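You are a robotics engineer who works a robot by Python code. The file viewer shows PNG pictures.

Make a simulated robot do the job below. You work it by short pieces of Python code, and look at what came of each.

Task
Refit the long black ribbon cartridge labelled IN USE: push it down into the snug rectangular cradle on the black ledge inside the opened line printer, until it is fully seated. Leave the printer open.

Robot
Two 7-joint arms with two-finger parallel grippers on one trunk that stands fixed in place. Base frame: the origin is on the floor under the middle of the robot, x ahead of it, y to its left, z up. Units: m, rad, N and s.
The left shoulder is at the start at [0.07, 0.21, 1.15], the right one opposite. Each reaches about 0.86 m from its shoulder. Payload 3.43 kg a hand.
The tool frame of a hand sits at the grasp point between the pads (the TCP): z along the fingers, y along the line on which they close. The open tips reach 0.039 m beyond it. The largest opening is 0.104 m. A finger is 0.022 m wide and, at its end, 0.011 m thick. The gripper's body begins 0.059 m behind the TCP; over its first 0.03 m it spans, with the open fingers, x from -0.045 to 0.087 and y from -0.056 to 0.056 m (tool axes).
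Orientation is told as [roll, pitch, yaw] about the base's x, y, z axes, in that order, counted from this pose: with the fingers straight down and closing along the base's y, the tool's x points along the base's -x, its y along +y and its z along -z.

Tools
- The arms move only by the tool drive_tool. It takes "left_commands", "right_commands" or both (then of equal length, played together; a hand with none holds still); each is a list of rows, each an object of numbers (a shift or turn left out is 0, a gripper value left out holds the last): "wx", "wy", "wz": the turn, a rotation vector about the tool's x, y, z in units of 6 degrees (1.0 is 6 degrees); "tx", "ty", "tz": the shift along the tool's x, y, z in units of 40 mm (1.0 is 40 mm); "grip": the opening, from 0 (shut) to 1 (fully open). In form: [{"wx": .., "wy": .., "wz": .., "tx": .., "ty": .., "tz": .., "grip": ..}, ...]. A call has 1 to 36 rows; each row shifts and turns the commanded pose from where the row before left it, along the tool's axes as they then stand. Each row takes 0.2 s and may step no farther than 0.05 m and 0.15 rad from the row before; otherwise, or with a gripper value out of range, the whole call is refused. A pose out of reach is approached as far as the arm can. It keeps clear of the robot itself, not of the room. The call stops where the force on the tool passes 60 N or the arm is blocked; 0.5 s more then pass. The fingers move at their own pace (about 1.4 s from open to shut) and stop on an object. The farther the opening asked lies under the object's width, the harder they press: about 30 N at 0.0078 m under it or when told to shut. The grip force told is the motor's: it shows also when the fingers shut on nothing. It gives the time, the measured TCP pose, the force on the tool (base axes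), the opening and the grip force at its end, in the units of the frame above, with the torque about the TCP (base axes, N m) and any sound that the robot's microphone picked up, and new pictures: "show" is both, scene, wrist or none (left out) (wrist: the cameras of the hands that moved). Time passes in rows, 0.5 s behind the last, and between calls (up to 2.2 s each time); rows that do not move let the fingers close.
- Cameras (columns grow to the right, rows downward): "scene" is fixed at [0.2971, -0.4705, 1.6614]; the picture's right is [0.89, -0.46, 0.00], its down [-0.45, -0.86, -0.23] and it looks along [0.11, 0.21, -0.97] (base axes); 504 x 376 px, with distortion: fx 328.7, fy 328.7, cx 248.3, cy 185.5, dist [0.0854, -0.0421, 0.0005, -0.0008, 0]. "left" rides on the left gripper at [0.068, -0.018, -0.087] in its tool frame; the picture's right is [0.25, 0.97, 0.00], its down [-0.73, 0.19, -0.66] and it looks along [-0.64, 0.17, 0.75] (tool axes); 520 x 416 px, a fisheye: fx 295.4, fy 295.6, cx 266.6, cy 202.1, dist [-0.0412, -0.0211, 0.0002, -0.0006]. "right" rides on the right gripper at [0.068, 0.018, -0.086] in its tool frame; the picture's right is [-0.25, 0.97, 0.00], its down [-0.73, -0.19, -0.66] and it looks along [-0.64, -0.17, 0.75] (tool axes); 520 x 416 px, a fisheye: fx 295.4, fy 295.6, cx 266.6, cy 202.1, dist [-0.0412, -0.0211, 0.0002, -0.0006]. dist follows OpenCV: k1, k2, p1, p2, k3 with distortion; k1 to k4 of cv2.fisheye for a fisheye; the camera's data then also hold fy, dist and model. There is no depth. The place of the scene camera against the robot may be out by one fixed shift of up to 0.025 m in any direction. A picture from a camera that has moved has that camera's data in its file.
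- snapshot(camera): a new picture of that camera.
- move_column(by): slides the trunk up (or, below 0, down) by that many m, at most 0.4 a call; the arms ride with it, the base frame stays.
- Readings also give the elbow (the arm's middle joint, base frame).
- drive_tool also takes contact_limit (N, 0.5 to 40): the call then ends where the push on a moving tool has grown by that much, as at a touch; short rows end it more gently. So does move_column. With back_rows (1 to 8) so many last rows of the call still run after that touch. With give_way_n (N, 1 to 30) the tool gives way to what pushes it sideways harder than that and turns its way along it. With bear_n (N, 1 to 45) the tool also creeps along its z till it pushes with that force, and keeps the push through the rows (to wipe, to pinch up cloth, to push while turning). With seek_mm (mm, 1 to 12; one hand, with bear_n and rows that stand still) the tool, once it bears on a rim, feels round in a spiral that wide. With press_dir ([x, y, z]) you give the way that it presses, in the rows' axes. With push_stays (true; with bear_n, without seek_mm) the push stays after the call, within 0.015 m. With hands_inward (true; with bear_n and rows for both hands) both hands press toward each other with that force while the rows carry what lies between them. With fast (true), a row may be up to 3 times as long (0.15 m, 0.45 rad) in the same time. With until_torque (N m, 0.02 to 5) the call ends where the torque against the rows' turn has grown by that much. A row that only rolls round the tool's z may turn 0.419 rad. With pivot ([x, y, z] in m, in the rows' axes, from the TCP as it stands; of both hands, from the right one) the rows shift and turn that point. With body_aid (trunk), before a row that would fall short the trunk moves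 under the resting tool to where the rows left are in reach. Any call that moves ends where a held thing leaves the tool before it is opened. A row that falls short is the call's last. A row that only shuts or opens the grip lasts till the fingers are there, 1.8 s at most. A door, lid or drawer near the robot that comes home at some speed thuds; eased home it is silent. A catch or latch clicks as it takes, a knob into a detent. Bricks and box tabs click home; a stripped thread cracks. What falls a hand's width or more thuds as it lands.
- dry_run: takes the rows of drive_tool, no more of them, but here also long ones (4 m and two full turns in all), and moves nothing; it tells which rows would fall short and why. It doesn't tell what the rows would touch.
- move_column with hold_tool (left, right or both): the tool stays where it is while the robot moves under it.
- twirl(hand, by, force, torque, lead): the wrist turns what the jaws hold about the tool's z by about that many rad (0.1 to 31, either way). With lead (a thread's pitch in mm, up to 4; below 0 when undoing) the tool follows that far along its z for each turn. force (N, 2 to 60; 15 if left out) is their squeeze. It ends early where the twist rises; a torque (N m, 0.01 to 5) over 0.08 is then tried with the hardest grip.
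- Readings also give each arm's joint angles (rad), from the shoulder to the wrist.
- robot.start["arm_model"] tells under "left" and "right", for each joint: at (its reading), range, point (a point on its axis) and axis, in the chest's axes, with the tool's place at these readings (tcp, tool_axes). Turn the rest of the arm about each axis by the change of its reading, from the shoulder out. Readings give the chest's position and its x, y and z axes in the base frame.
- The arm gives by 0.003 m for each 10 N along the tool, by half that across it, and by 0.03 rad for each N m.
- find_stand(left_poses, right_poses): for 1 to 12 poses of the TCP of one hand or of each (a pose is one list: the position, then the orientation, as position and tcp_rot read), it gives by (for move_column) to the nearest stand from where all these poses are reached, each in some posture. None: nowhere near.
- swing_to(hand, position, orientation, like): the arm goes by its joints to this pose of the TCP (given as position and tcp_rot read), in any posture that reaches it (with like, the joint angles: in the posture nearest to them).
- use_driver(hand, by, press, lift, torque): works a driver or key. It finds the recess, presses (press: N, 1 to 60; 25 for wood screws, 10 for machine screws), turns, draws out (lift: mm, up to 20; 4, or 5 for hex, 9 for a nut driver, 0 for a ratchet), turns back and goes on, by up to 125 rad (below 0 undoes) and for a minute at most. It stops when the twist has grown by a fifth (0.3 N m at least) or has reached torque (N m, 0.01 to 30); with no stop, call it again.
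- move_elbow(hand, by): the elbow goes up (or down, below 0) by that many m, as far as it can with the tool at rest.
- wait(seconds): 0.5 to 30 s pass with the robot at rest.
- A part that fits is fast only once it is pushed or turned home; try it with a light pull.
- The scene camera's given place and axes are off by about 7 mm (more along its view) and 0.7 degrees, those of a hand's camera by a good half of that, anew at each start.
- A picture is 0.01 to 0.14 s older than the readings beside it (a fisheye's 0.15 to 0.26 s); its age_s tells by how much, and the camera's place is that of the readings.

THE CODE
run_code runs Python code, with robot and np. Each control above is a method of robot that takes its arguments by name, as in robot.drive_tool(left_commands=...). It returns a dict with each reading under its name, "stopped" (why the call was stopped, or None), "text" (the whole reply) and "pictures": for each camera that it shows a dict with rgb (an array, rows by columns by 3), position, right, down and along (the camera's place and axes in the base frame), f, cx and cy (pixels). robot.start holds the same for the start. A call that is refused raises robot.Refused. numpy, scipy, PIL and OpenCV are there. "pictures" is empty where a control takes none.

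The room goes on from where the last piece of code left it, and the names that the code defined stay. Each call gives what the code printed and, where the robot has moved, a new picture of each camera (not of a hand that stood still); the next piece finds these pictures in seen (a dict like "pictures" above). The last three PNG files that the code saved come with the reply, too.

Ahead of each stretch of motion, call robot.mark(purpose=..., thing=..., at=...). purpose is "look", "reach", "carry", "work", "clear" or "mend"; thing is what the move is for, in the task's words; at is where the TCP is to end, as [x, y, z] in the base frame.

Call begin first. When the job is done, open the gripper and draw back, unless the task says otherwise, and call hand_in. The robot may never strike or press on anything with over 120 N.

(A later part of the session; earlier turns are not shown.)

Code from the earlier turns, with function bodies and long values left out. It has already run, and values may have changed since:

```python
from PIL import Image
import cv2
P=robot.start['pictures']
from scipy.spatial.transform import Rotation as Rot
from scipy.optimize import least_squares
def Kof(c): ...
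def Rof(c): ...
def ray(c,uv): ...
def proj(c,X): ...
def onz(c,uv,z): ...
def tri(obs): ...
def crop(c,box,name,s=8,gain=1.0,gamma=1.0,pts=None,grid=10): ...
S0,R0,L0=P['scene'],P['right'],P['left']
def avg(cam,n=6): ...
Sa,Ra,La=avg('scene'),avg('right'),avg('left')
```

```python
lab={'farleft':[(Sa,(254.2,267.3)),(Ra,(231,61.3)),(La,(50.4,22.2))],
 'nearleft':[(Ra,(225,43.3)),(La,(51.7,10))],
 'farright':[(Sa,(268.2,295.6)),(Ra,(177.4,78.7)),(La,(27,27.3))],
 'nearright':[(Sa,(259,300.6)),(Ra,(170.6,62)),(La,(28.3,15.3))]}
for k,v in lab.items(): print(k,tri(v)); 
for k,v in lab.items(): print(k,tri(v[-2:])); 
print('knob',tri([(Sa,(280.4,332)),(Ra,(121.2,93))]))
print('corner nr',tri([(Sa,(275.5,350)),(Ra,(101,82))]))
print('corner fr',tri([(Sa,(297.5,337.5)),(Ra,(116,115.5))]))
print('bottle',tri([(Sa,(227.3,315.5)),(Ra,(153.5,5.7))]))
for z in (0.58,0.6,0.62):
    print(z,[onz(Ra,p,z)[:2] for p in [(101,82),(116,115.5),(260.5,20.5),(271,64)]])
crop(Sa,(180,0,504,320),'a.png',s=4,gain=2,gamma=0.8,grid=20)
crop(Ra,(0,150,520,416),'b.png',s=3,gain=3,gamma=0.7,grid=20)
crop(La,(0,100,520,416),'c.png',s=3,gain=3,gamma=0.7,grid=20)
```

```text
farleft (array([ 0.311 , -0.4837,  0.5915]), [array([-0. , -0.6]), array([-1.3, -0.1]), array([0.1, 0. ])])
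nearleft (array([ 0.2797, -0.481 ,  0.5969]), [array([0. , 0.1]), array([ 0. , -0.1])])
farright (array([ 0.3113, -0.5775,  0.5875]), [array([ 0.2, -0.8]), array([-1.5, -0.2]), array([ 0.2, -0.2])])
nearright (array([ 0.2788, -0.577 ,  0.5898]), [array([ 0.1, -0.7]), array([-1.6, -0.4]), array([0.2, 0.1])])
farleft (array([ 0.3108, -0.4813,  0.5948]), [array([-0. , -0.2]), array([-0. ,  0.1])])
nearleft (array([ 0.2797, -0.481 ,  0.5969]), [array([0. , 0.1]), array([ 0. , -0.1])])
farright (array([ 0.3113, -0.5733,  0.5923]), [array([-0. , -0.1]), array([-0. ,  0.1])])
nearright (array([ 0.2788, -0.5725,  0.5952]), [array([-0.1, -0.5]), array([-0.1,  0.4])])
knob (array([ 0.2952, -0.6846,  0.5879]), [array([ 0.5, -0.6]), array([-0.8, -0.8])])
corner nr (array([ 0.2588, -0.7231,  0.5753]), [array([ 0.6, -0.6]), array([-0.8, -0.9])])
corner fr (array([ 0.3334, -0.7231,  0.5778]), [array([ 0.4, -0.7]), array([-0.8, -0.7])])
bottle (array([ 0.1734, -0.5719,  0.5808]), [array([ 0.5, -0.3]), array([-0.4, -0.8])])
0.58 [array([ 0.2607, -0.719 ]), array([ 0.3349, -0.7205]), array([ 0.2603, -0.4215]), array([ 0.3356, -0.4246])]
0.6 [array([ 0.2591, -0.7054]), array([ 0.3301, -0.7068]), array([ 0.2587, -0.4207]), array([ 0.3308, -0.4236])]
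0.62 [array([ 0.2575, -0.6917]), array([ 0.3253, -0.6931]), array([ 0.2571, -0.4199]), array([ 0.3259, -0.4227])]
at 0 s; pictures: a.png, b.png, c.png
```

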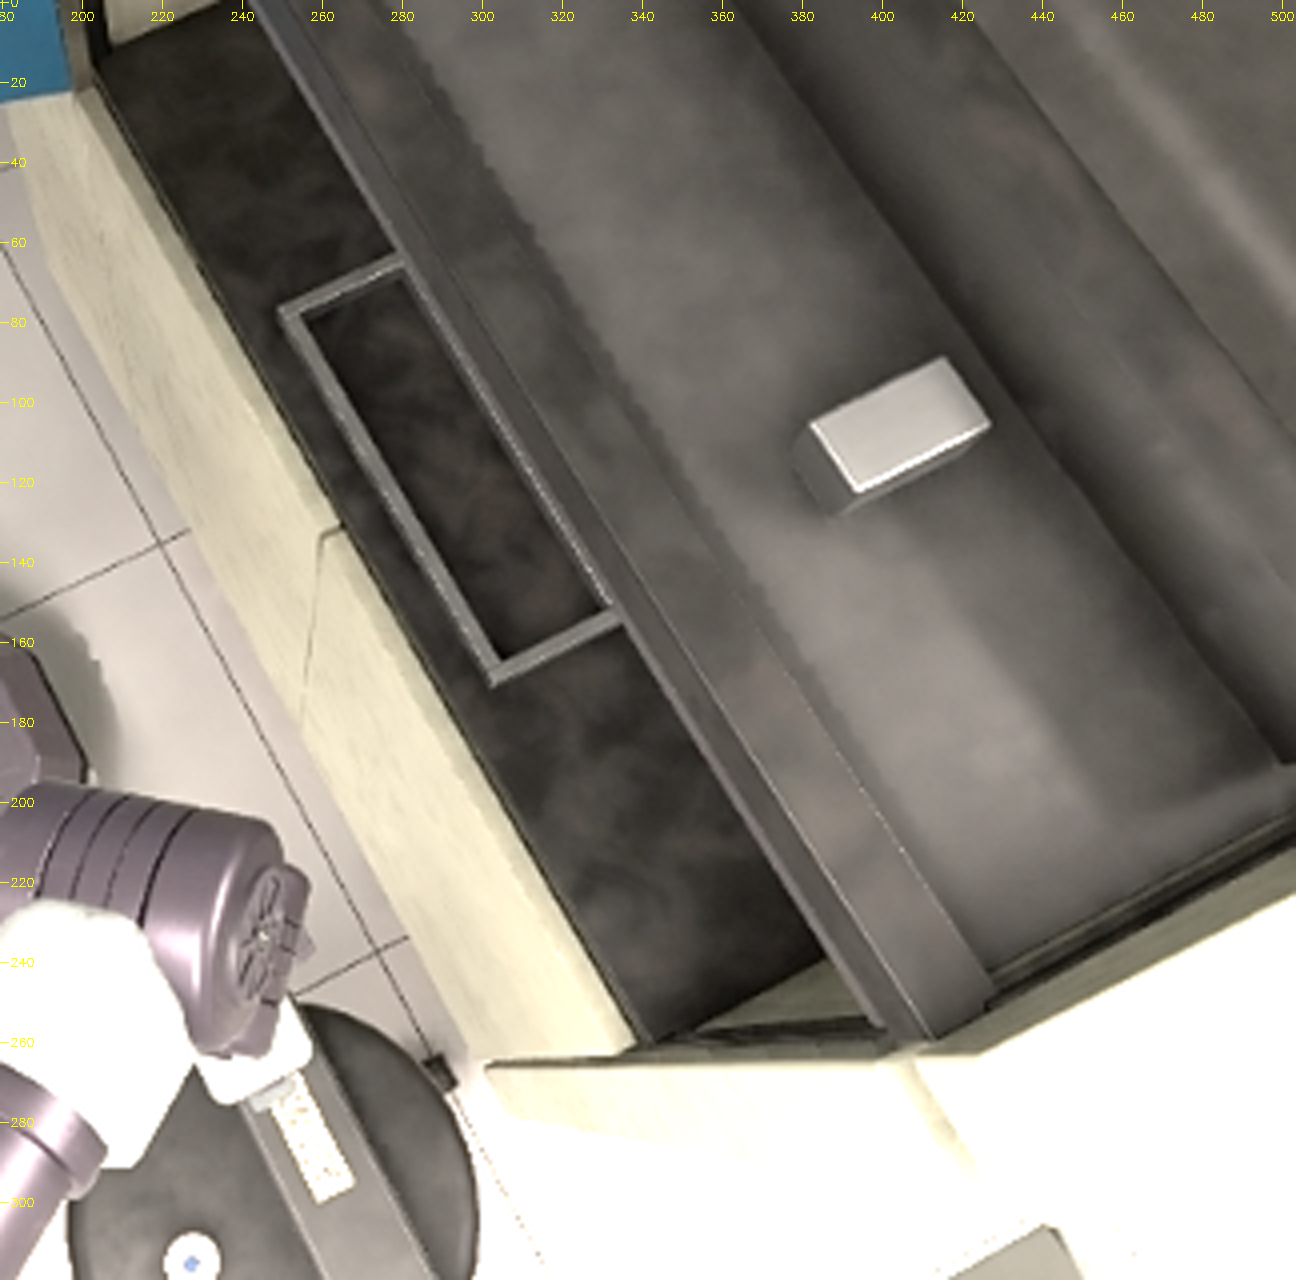

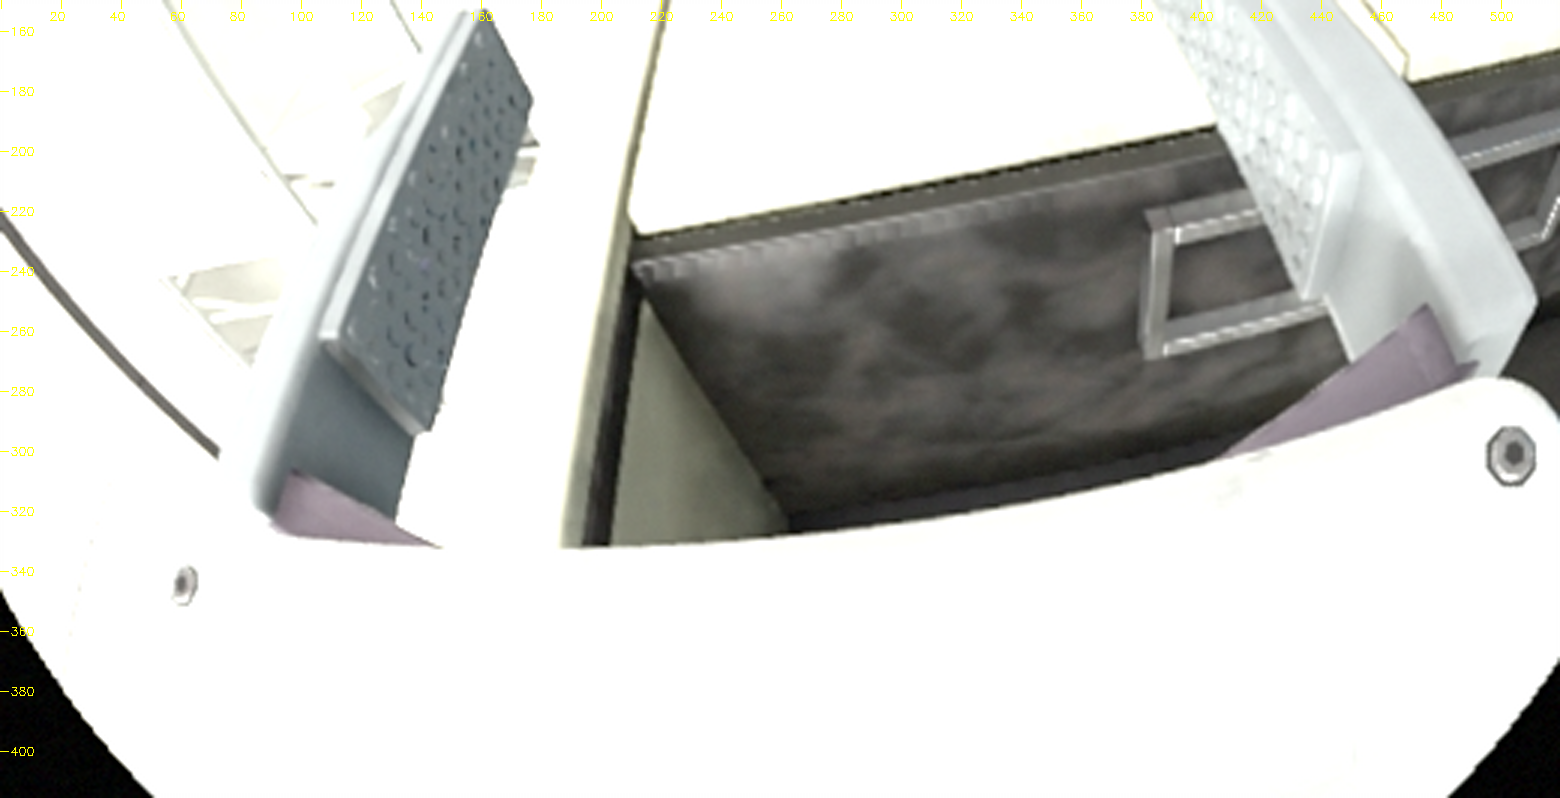

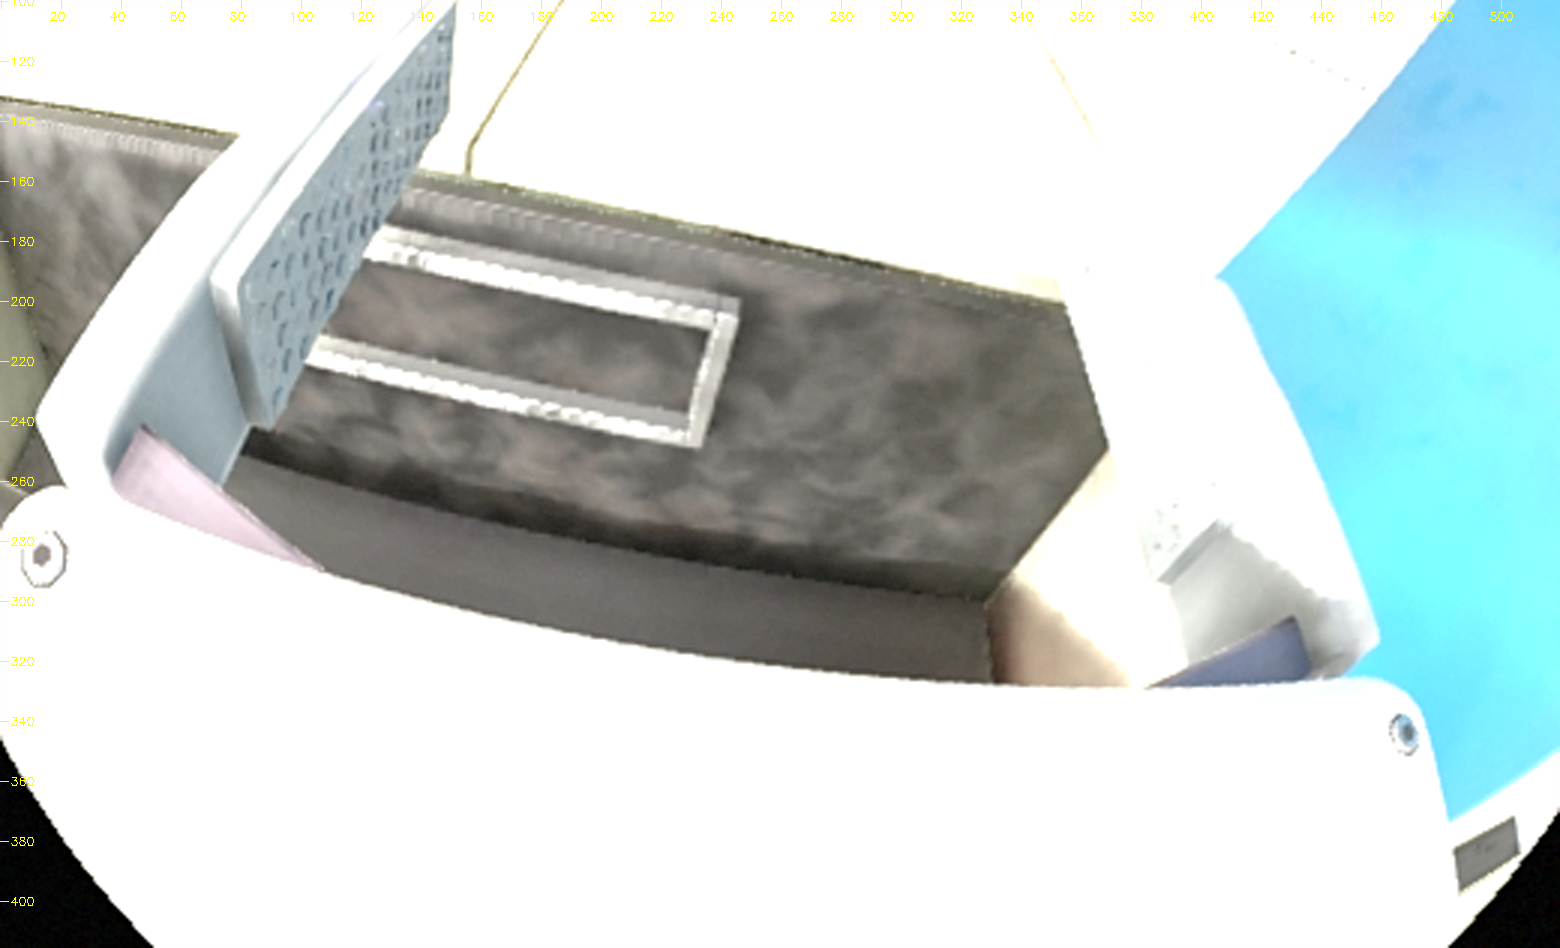

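```python
def onp(c,uv,ax,v):
    d=ray(c,uv); return c['position']+d*(v-c['position'][ax])/d[ax]
print('ledge front right',tri([(Sa,(342,260)),(Ra,(211,237))]))
print('ledge back right',onz(Ra,(262,320),0.742),'back left',onz(La,(329,301),0.742))
print('ledge front', onz(La,(200,175),0.742), onz(Ra,(300,221),0.742), onz(Sa,(205,18),0.742))
print('side floor',onz(Sa,(301,266),0),onz(Sa,(307,279),0))
for p in [(342,260),(397,256),(400,256),(413,260),(428,250),(408,264),(424,264),(500,190),(500,203)]:
    print(p,[onp(Sa,p,1,y) for y in (-0.58,-0.6,-0.62)], onp(Sa,p,0,0.52))
for p in [(246,0),(279,63),(336,156),(397,256)]:
    print('lower edge',p,[onp(Sa,p,0,x) for x in (0.51,0.52,0.53,0.55)])
for p in [(253,0),(345,152),(413,260)]:
    print('upper edge',p,[onp(Sa,p,0,x) for x in (0.51,0.52,0.53,0.55)])
crop(Sa,(290,190,504,330),'a.png',s=7,gain=1.2,gamma=0.6,grid=10)
crop(Sa,(170,0,330,90),'b.png',s=8,gain=1.2,gamma=0.6,grid=10)
```

```text
ledge front right (array([ 0.5313, -0.5752,  0.7324]), [array([-0. , -0.5]), array([-0.9, -0.2])])
ledge back right [ 0.8157 -0.568   0.742 ] back left [0.8469 0.2955 0.742 ]
ledge front [ 0.5283 -0.0656  0.742 ] [ 0.5225 -0.431   0.742 ] [0.5331 0.2796 0.742 ]
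side floor [ 0.5231 -0.5933  0.    ] [ 0.5184 -0.6588  0.    ]
(342, 260) [array([ 0.5384, -0.58  ,  0.7011]), array([ 0.5825, -0.6   ,  0.5257]), array([ 0.6265, -0.62  ,  0.3503])] [ 0.52   -0.5717  0.7743]
(397, 256) [array([ 0.5445, -0.58  ,  1.0412]), array([ 0.5897, -0.6   ,  0.9279]), array([ 0.6349, -0.62  ,  0.8147])] [ 0.52   -0.5691  1.1027]
(400, 256) [array([ 0.5438, -0.58  ,  1.0546]), array([ 0.5889, -0.6   ,  0.9438]), array([ 0.634 , -0.62  ,  0.8329])] [ 0.52   -0.5694  1.1132]
(413, 260) [array([ 0.5266, -0.58  ,  1.1314]), array([ 0.5686, -0.6   ,  1.0346]), array([ 0.6105, -0.62  ,  0.9378])] [ 0.52   -0.5768  1.1468]
(428, 250) [array([ 0.5608, -0.58  ,  1.1205]), array([ 0.609 , -0.6   ,  1.0218]), array([ 0.6572, -0.62  ,  0.923 ])] [ 0.52   -0.563   1.2043]
(408, 264) [array([ 0.5135, -0.58  ,  1.1388]), array([ 0.553 , -0.6   ,  1.0433]), array([ 0.5925, -0.62  ,  0.9479])] [ 0.52   -0.5833  1.123 ]
(424, 264) [array([ 0.5134, -0.58  ,  1.1852]), array([ 0.553 , -0.6   ,  1.0983]), array([ 0.5925, -0.62  ,  1.0113])] [ 0.52   -0.5833  1.1708]
(500, 190) [array([ 0.86  , -0.58  ,  0.9388]), array([ 0.9628, -0.6   ,  0.8068]), array([ 1.0657, -0.62  ,  0.6748])] [ 0.52   -0.5139  1.3753]
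(500, 203) [array([ 0.7469, -0.58  ,  1.065 ]), array([ 0.8291, -0.6   ,  0.9561]), array([ 0.9113, -0.62  ,  0.8472])] [ 0.52   -0.5248  1.3659]
lower edge (246, 0) [array([ 0.51  , -0.055 ,  1.1511]), array([ 0.52  , -0.0355,  1.1271]), array([ 0.53  , -0.016 ,  1.1032]), array([0.55  , 0.023 , 1.0552])]
lower edge (279, 63) [array([ 0.51  , -0.1828,  1.1325]), array([ 0.52  , -0.1692,  1.1076]), array([ 0.53  , -0.1557,  1.0828]), array([ 0.55  , -0.1287,  1.0331])]
lower edge (336, 156) [array([ 0.51  , -0.3811,  1.1336]), array([ 0.52  , -0.3769,  1.1088]), array([ 0.53  , -0.3727,  1.084 ]), array([ 0.55  , -0.3643,  1.0345])]
lower edge (397, 256) [array([ 0.51  , -0.5647,  1.1278]), array([ 0.52  , -0.5691,  1.1027]), array([ 0.53  , -0.5736,  1.0776]), array([ 0.55  , -0.5824,  1.0275])]
upper edge (253, 0) [array([ 0.51  , -0.0813,  1.1766]), array([ 0.52  , -0.063 ,  1.1538]), array([ 0.53  , -0.0448,  1.131 ]), array([ 0.55  , -0.0082,  1.0855])]
upper edge (345, 152) [array([ 0.51  , -0.3885,  1.1724]), array([ 0.52  , -0.3847,  1.1494]), array([ 0.53  , -0.3808,  1.1264]), array([ 0.55  , -0.3731,  1.0805])]
upper edge (413, 260) [array([ 0.51  , -0.5721,  1.1699]), array([ 0.52  , -0.5768,  1.1468]), array([ 0.53  , -0.5816,  1.1237]), array([ 0.55  , -0.5911,  1.0775])]
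at 0 s; pictures: a.png, b.png
```

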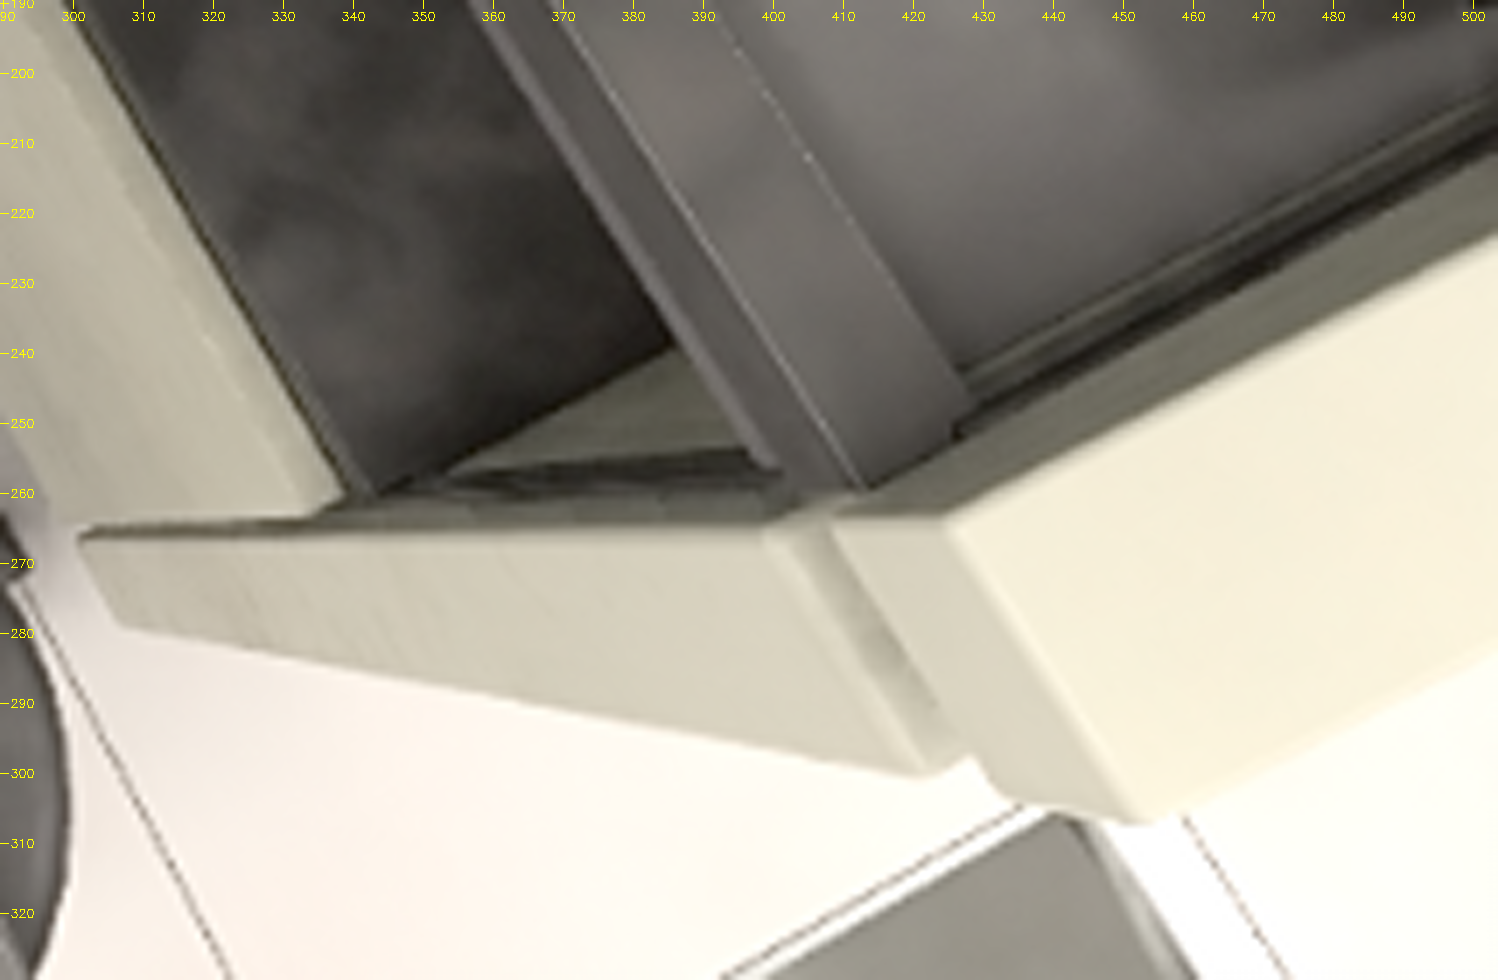

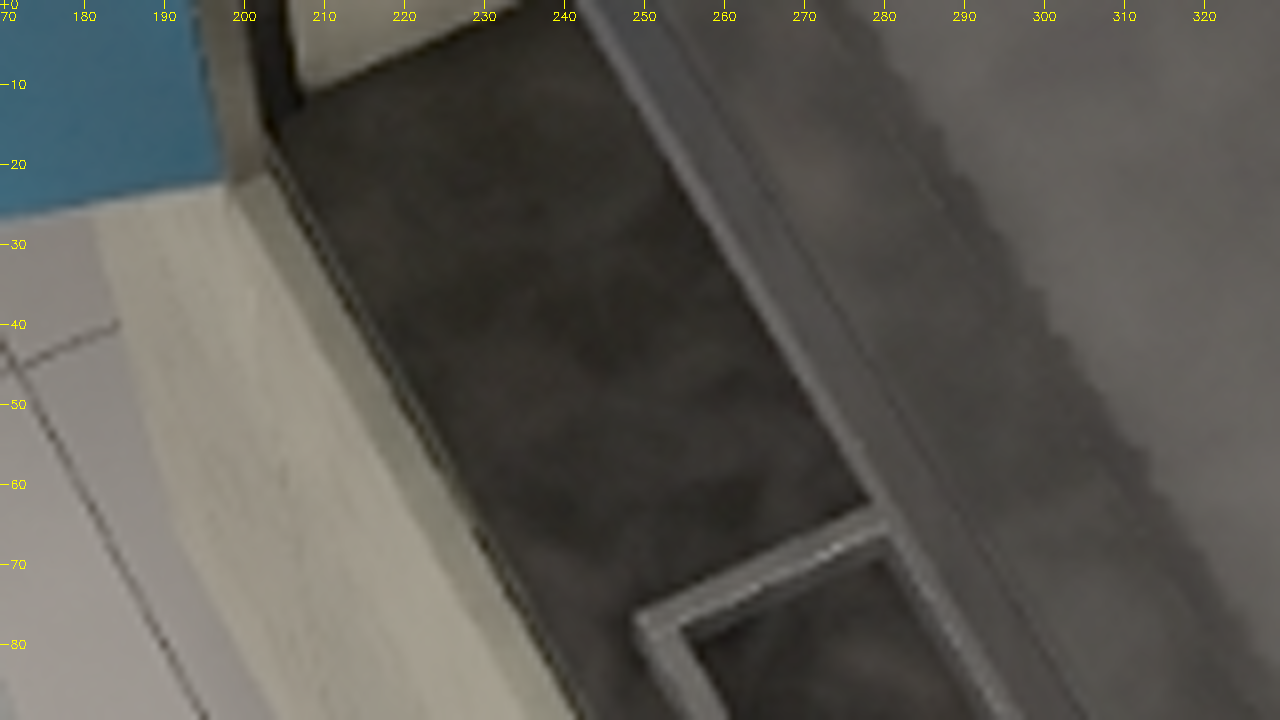

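```python
AM=robot.start['arm_model']
def fk(hand,q,chest,Rc=np.eye(3)):
    m=AM[hand]; R=np.eye(3); t=np.zeros(3); pts=[];axs=[]
    for i in range(7):
        p=np.array(m['point'][i]);a=np.array(m['axis'][i]);a=a/np.linalg.norm(a)
        pts.append(R@p+t);axs.append(R@a)
        Ri=Rot.from_rotvec(a*(q[i]-m['at'][i])).as_matrix()
        t=t+R@(p-Ri@p);R=R@Ri
    tcp=R@np.array(m['tcp'])+t; Rt=R@np.array(m['tool_axes']).T
    return np.array(pts)@Rc.T+chest,np.array(axs)@Rc.T,Rc@tcp+chest,Rc@Rt
R_DOWN=np.diag([-1.,1,-1])
def rpy2R(r): return Rot.from_euler('xyz',r).as_matrix()@R_DOWN
def R2rpy(R): return Rot.from_matrix(R@R_DOWN.T).as_euler('xyz')
pts,axs,t,R=fk('right',np.zeros(7),np.zeros(3)); print(pts,axs,t,R,sep='\n')
# cartridge height from left camera: end face at y=-0.4215
for p in [(68.5,29.5),(71.5,0),(75,27),(78,5),(80,5)]: print(p,onp(La,p,1,-0.421))
for p in [(200,38.6),(200,42),(150,58.5),(150,61)]: print(p,onp(Ra,p,0,0.258))
crop(La,(40,0,110,50),'a.png',s=16,gain=3,gamma=0.8)
crop(Ra,(210,0,290,80),'b.png',s=14,gain=3,gamma=0.9)
```

```text
[[ 0.067  -0.1365  0.0007]
 [ 0.067  -0.2072  0.0008]
 [ 0.0672 -0.2074 -0.1057]
 [ 0.0982 -0.2079 -0.3543]
 [ 0.0685 -0.2084 -0.5775]
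 [ 0.0687 -0.2085 -0.6532]
 [ 0.0688 -0.2086 -0.7082]]
[[ 0.     -1.      0.002 ]
 [-1.      0.     -0.0027]
 [ 0.0027 -0.002  -1.    ]
 [ 0.0001 -1.      0.002 ]
 [-1.     -0.     -0.0027]
 [ 0.     -1.      0.002 ]
 [ 0.0027 -0.0019 -1.    ]]
[ 0.0693 -0.2089 -0.8527]
[[-1.     -0.0001  0.0027]
 [-0.0001  1.     -0.0019]
 [-0.0027 -0.0019 -1.    ]]
(68.5, 29.5) [ 0.3344 -0.421   0.5931]
(71.5, 0) [ 0.2643 -0.421   0.5985]
(75, 27) [ 0.3343 -0.421   0.567 ]
(78, 5) [ 0.281  -0.421   0.5677]
(80, 5) [ 0.2823 -0.421   0.559 ]
(200, 38.6) [ 0.258  -0.5099  0.6159]
(200, 42) [ 0.258  -0.4976  0.6709]
(150, 58.5) [ 0.258  -0.5906  0.6235]
(150, 61) [ 0.258  -0.5734  0.665 ]
at 0 s; pictures: a.png, b.png
```

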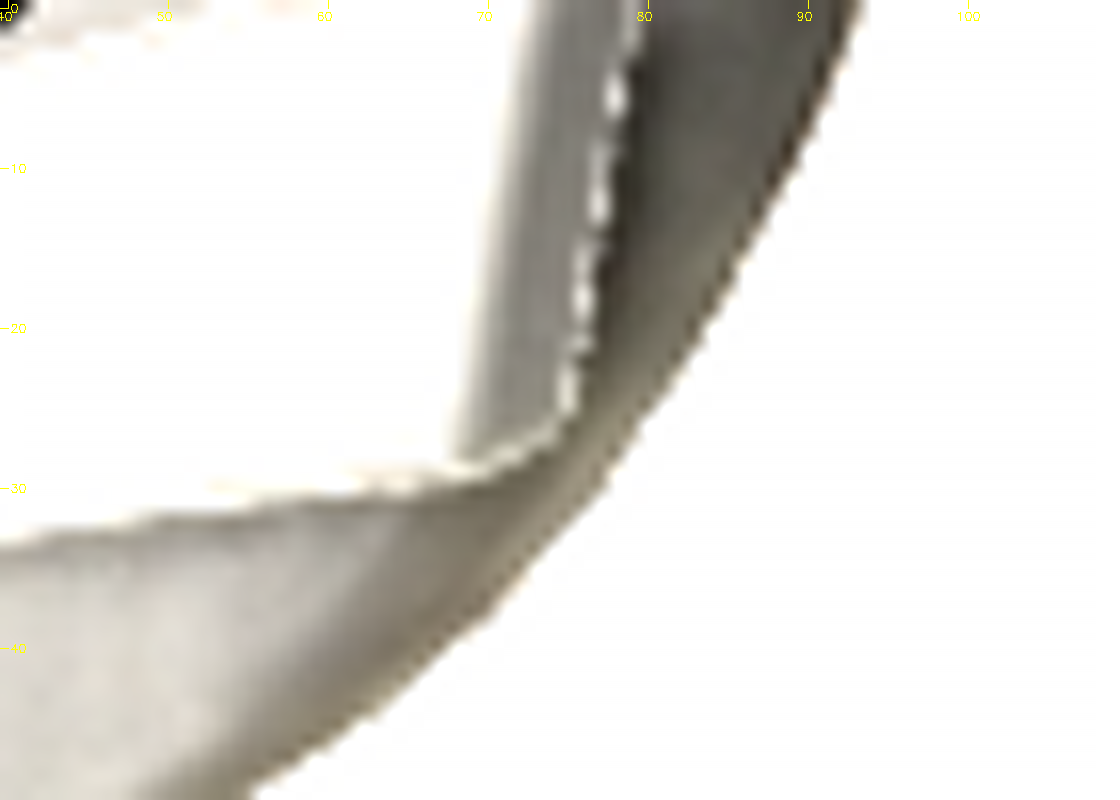

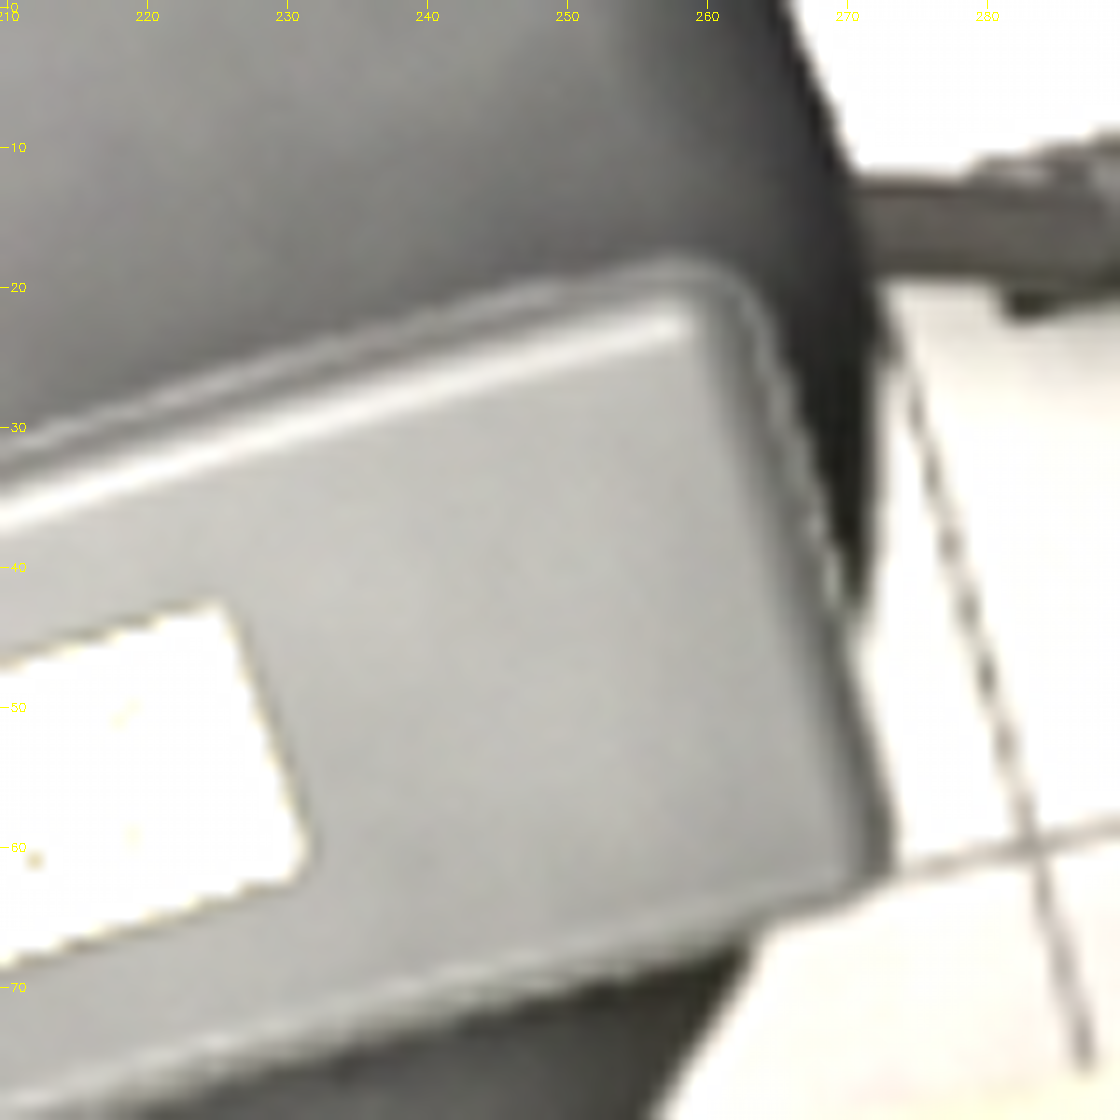

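```python
st=robot.start
ch=np.array(st['chest position']);Rc=np.array(st['chest axes']).T
im=cv2.resize(np.clip((Sa['rgb']/255)**0.7*255,0,255).astype(np.uint8),None,fx=6,fy=6,interpolation=cv2.INTER_CUBIC)
def px(c,X,s=6): return tuple(((proj(c,X)[0]+.5)*s).astype(int).tolist())
for h in ('left','right'):
    pts,axs,t,R=fk(h,st[h+'_joint angles'],ch,Rc); print(t,st[h+'_position'])
    ch_=list(pts[1:])+[t]
    for a,b in zip(ch_[:-1],ch_[1:]):
        if h=='right' or a[1]<0.03: cv2.line(im,px(Sa,a),px(Sa,b),(255,0,0),1)
    for i in (4,5):
        for s in np.arange(-.05,.051,.01): cv2.circle(im,px(Sa,pts[i]+s*axs[i]),3,(0,255,0) if s>=0 else (0,200,255),-1)
Image.fromarray(im[1050:2256,500:1700]).save('a.png');Image.fromarray(im[0:700,450:1200]).save('b.png')
```

```text
[ 0.3056 -0.0139  1.032 ] [0.3104, -0.016, 1.0317]
[ 0.2881 -0.421   0.9587] [0.2907, -0.4225, 0.9562]
at 0 s; pictures: a.png, b.png
```

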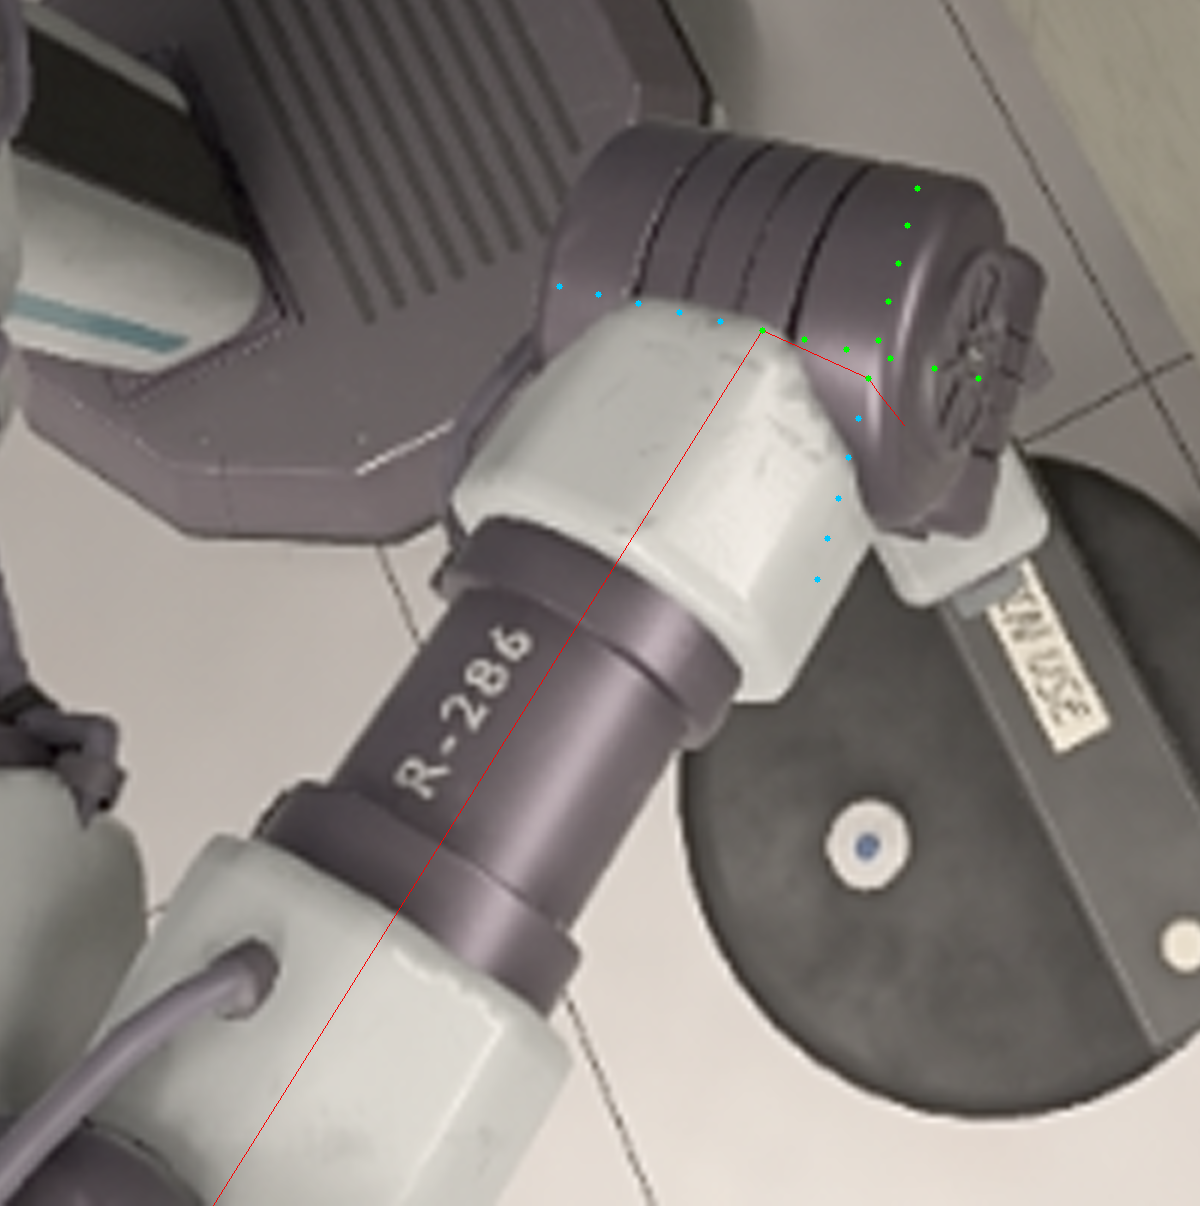

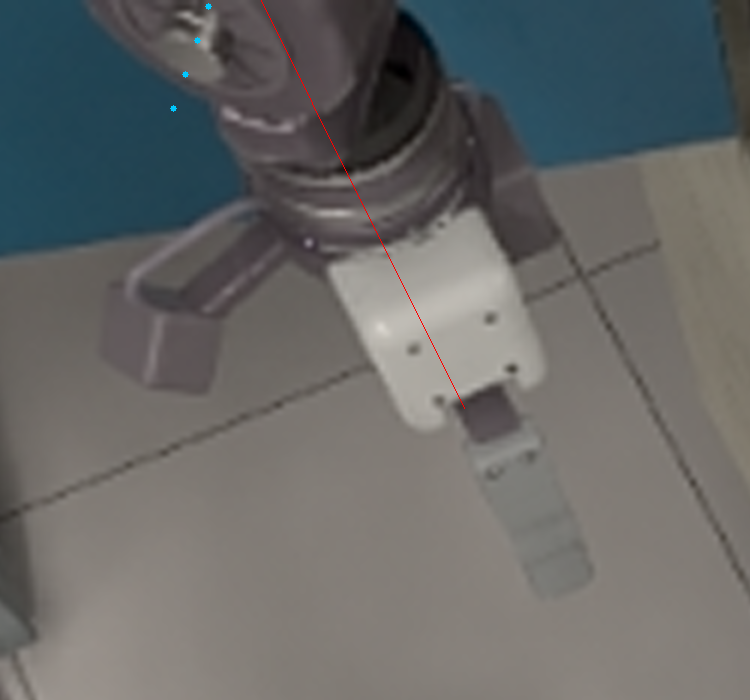

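```python
LIM=np.array(AM['right']['range'])
def Rtool(tilt,camside=+1,yaw=0):
    # tilt>0: hand leans to -y (fingers point to +y). camside +1: camera on +y side
    t=np.radians(tilt); z=np.array([0,np.sin(t),-np.cos(t)]); x=camside*np.array([0,np.cos(t),np.sin(t)])
    return Rot.from_euler('z',yaw).as_matrix()@np.stack([x,np.cross(z,x),z],1)
def ik(p,R,chz,q0,fix=None,w=1e-3):
    c=np.array([0.003,-0.003,chz])
    def f(q):
        pts,axs,t,Rt=fk('right',q,c)
        r=[(t-p)*5,Rot.from_matrix(Rt@R.T).as_rotvec(),w*(q-q0)]
        if fix: r.append([(q[fix[0]]-fix[1])*0.3])
        return np.concatenate(r)
    s=least_squares(f,np.clip(q0,LIM[:,0]+.03,LIM[:,1]-.03),bounds=(LIM[:,0]+.02,LIM[:,1]-.02),max_nfev=60)
    return s.x,np.linalg.norm(s.fun[:6])
def cyl(c,a,r,h0,h1):
    a=a/np.linalg.norm(a);u=np.cross(a,[.3,.5,.8]);u/=np.linalg.norm(u);v=np.cross(a,u)
    th=np.linspace(0,2*np.pi,16,endpoint=False)
    return np.concatenate([c+a*h+r*(np.outer(np.cos(th),u)+np.outer(np.sin(th),v)) for h in np.linspace(h0,h1,8)])
def body(q,chest):
    pts,axs,t,R=fk('right',q,chest)
    d=pts[4]-pts[3];u=pts[3]-pts[1]
    return np.concatenate([cyl(pts[4],axs[4],.037,-.054,.056),cyl(pts[5],axs[5],.036,-.045,.045),cyl(pts[3],d,.043,0,np.linalg.norm(d)),cyl(pts[1],u,.055,0.05,np.linalg.norm(u)+.04)]),pts
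def top(q,chest):
    B,pts=body(q,chest); m=B[:,0]>0.51
    return (B[m,2].max() if m.any() else 0),pts
for tilt in (0,20,35,45):
  R=Rtool(tilt); p=np.array([0.607,-0.147,0.79+0.011*np.sin(np.radians(tilt))])-0.039*R[:,2]
  for chz in (1.15,1.05,0.95,0.85):
    for j2 in (0.0,0.3,0.6,0.9):
        q,e=ik(p,R,chz,np.array([1.0,j2,0,1.3,0,-1.3,1.5]),fix=(1,j2))
        if e>2e-3: q,e=ik(p,R,chz,np.array([1.0,j2,0,1.3,0,-1.3,-1.5]),fix=(1,j2))
        if e<2e-3 and abs(q[1]-j2)<.05:
            tp,pts=top(q,np.array([.003,-.003,chz])); print(tilt,chz,np.round(q,2),'top %.3f'%tp,'elbow',np.round(pts[3],2))
```

```text
45 1.15 [ 1.35  0.6  -1.57  0.99 -1.04  0.64 -2.66] top 1.093 elbow [ 0.37 -0.39  1.08]
45 1.05 [ 1.39  0.6  -1.16  0.99 -1.45  0.44 -2.73] top 1.086 elbow [ 0.38 -0.39  1.01]
45 0.85 [ 2.06  0.6  -1.94  1.12 -1.06  1.05 -2.27] top 1.079 elbow [ 0.35 -0.39  0.99]
at 0 s; pictures: none, as the robot has not moved
```

```python
LIM[6]=[-7,7]
for tilt in (0,20,35,45):
  R=Rtool(tilt); p=np.array([0.607,-0.147,0.79+0.011*np.sin(np.radians(tilt))])-0.039*R[:,2]
  for chz in (1.15,1.05,0.95,0.85):
    for j2 in (0.0,0.2,0.4,0.6):
        q,e=ik(p,R,chz,np.array([1.0,j2,0,1.3,0,-1.3,-1.5]),fix=(1,j2))
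        if e<2e-3 and abs(q[1]-j2)<.05:
            tp,pts=top(q,np.array([.003,-.003,chz])); print(tilt,chz,np.round(q,2),'top %.3f'%tp,'elbow',np.round(pts[3],2))
        else: print(tilt,chz,j2,'fail',np.round(q,2),e)
```

```text
0 1.15 0.0 fail [ 0.73 -0.07 -0.12  1.3   0.06 -1.99  1.65] 0.09786797168174473
0 1.15 0.2 fail [ 0.74 -0.05 -0.18  1.3   0.2  -1.99  1.56] 0.10103637272925756
0 1.15 0.4 fail [ 0.74 -0.03 -0.24  1.3   0.31 -1.99  1.49] 0.10632462800757847
0 1.15 0.6 fail [ 0.74 -0.02 -0.28  1.3   0.39 -1.99  1.44] 0.11262105698529988
0 1.05 0.0 fail [ 0.84 -0.08 -0.09  1.35  0.02 -1.99  1.68] 0.3610307598536419
0 1.05 0.2 fail [ 0.84 -0.07 -0.12  1.36  0.07 -1.99  1.65] 0.3615251586791505
0 1.05 0.4 fail [ 0.84 -0.06 -0.14  1.37  0.11 -1.99  1.62] 0.3625590446237382
0 1.05 0.6 fail [ 0.83 -0.05 -0.17  1.37  0.16 -1.99  1.6 ] 0.36413315077785546
0 0.95 0.0 fail [ 1.61 -0.22 -0.38  0.05  1.29 -1.99  0.5 ] 0.29152125807308904
0 0.95 0.2 fail [ 1.61 -0.21 -0.38  0.05  1.28 -1.99  0.5 ] 0.2918754039854834
0 0.95 0.4 fail [ 1.61 -0.21 -0.37  0.05  1.28 -1.99  0.5 ] 0.29245217481505453
0 0.95 0.6 fail [ 1.62 -0.21 -0.36  0.05  1.27 -1.99  0.5 ] 0.2932520472800047
0 0.85 0.0 fail [ 1.81 -0.18 -0.22  0.05  0.69 -1.99  1.03] 0.34602084945591416
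0 0.85 0.2 fail [ 1.8  -0.04  0.3   0.05 -0.74 -1.99  2.39] 0.3461154387305207
0 0.85 0.4 fail [ 1.8  -0.03  0.31  0.05 -0.76 -1.99  2.4 ] 0.34653097499094343
0 0.85 0.6 fail [ 1.8  -0.03  0.32  0.05 -0.78 -1.99  2.42] 0.34716580160351607
20 1.15 0.0 fail [ 0.75 -0.16  0.26  1.3   0.12 -1.99 -4.91] 0.10957444396780384
20 1.15 0.2 fail [ 1.13  0.01  0.82  0.41 -1.45 -1.99 -3.59] 0.14220013514020383
20 1.15 0.4 fail [ 0.75 -0.12  0.14  1.27  0.37 -1.99  1.22] 0.12003032135742082
20 1.15 0.6 fail [ 0.76 -0.1   0.1   1.26  0.46 -1.99  1.16] 0.12675437912928503
20 1.05 0.0 fail [ 0.85 -0.19  0.27  1.37  0.05 -1.99 -4.79] 0.3650061976209022
20 1.05 0.2 fail [ 0.85 -0.17  0.24  1.36  0.09 -1.99 -4.82] 0.3658203709869762
20 1.05 0.4 fail [ 0.85 -0.16  0.22  1.35  0.14 -1.99  1.44] 0.3671282669941213
20 1.05 0.6 fail [ 0.85 -0.15  0.19  1.35  0.18 -1.99  1.41] 0.36888320899269
20 0.95 0.0 fail [ 1.56  0.1   0.75  0.05 -1.34 -1.99 -3.47] 0.30078387899671294
20 0.95 0.2 fail [ 1.63 -0.09 -0.04  0.05  1.33 -1.99 -5.93] 0.301013271002729
20 0.95 0.4 fail [ 1.56  0.1   0.76  0.05 -1.34 -1.99  2.81] 0.30096533478443044
20 0.95 0.6 fail [ 1.63 -0.09 -0.03  0.05  1.31 -1.99  0.36] 0.3021719863329526
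20 0.85 0.0 fail [ 1.82 -0.07  0.07  0.05  0.81 -1.99 -5.4 ] 0.3548098257343874
20 0.85 0.2 fail [ 1.82 -0.06  0.08  0.05  0.79 -1.99 -5.38] 0.35503677514500165
20 0.85 0.4 fail [ 1.76  0.08  0.66  0.05 -0.84 -1.99  2.42] 0.35503327826303016
20 0.85 0.6 fail [ 1.76  0.08  0.67  0.05 -0.85 -1.99  2.43] 0.35539916969740654
35 1.15 0.0 fail [ 1.41  0.09 -2.06  0.05 -1.45  1.12 -3.17] 0.10355443931706798
35 1.15 0.2 fail [ 1.28  0.46 -1.16  0.78 -1.45  0.22 -2.89] 0.03172728705746912
35 1.15 0.4 fail [ 1.25  0.49 -1.1   0.86 -1.45  0.17 -2.85] 0.009115982419748007
35 1.15 0.6 fail [ 0.86 -0.13  0.41  1.06  0.5  -1.99  0.94] 0.15629418725016825
35 1.05 0.0 fail [ 1.55  0.5  -1.44  0.91 -1.45  0.48 -2.7 ] 0.06456876608871882
35 1.05 0.2 fail [ 1.52  0.53 -1.36  0.98 -1.45  0.42 -2.66] 0.03696203827077044
35 1.05 0.4 fail [ 1.49  0.56 -1.31  1.04 -1.45  0.38 -2.63] 0.01582849532716134
35 1.05 0.6 fail [ 1.46  0.01  0.23  0.05  1.45 -1.99  0.06] 0.18109196604302577
35 0.95 0.0 fail [ 1.84  0.45 -1.74  0.89 -1.45  0.78 -2.63] 0.07719246724858009
35 0.95 0.2 fail [ 1.8   0.51 -1.63  0.98 -1.45  0.68 -2.57] 0.043107503899340475
35 0.95 0.4 fail [ 1.78  0.55 -1.55  1.05 -1.45  0.62 -2.54] 0.01791887092904186
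35 0.95 0.6 fail [ 1.62  0.    0.23  0.05  1.28 -1.99  0.32] 0.3024889063002859
35 0.85 0.0 fail [ 1.71  0.14  0.91  0.05 -0.85 -1.99 -3.88] 0.35884063189369453
35 0.85 0.2 fail [ 1.8   0.02  0.32  0.05  0.83 -1.99 -5.46] 0.358917123457312
35 0.85 0.4 fail [ 2.06  0.44 -1.88  0.91 -1.45  0.95 -2.56] 0.007317636412263175
35 0.85 0.6 fail [ 1.7   0.15  0.92  0.05 -0.87 -1.99  2.41] 0.3591522859909637
45 1.15 0.0 fail [ 1.37  0.15 -2.    0.05 -1.45  1.23 -3.25] 0.05909920612469698
45 1.15 0.2 fail [ 1.36  0.16 -1.98  0.05 -1.45  1.22 -3.26] 0.05866289425899941
45 1.15 0.4 fail [ 1.23  0.48 -1.09  0.68 -1.45  0.35 -3.03] 0.011206311236673972
45 1.15 [ 1.35  0.6  -1.57  0.99 -1.04  0.64 -2.66] top 1.093 elbow [ 0.37 -0.39  1.08]
45 1.05 0.0 fail [ 1.59  0.22 -2.14  0.31 -1.45  1.36 -3.1 ] 0.14757826905965712
45 1.05 0.2 fail [ 1.45  0.55 -1.29  0.88 -1.45  0.54 -2.79] 0.042543051368699646
45 1.05 0.4 fail [ 1.41  0.58 -1.21  0.95 -1.45  0.48 -2.75] 0.018547038662528745
45 1.05 [ 1.39  0.6  -1.16  0.99 -1.45  0.44 -2.73] top 1.086 elbow [ 0.38 -0.39  1.01]
45 0.95 0.0 fail [ 1.79  0.45 -1.77  0.76 -1.45  0.97 -2.78] 0.10231739435382038
45 0.95 0.2 fail [ 1.72  0.56 -1.52  0.92 -1.45  0.76 -2.66] 0.050837949703128785
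45 0.95 0.4 fail [ 1.68  0.6  -1.42  1.   -1.45  0.68 -2.62] 0.023323576773201526
45 0.95 0.6 fail [ 1.65  0.62 -1.36  1.05 -1.45  0.63 -2.59] 0.002319829964719861
45 0.85 0.0 fail [ 1.77  0.07  0.47  0.05  0.87 -1.99 -5.51] 0.36017642154133284
45 0.85 0.2 fail [ 2.02  0.42 -1.97  0.76 -1.45  1.18 -2.7 ] 0.05758831110986115
45 0.85 0.4 fail [ 1.98  0.51 -1.76  0.88 -1.45  0.99 -2.61] 0.0204548972078031
45 0.85 [ 2.06  0.6  -1.94  1.12 -1.06  1.05 -2.27] top 1.079 elbow [ 0.35 -0.39  0.99]
at 0 s; pictures: none, as the robot has not moved
```

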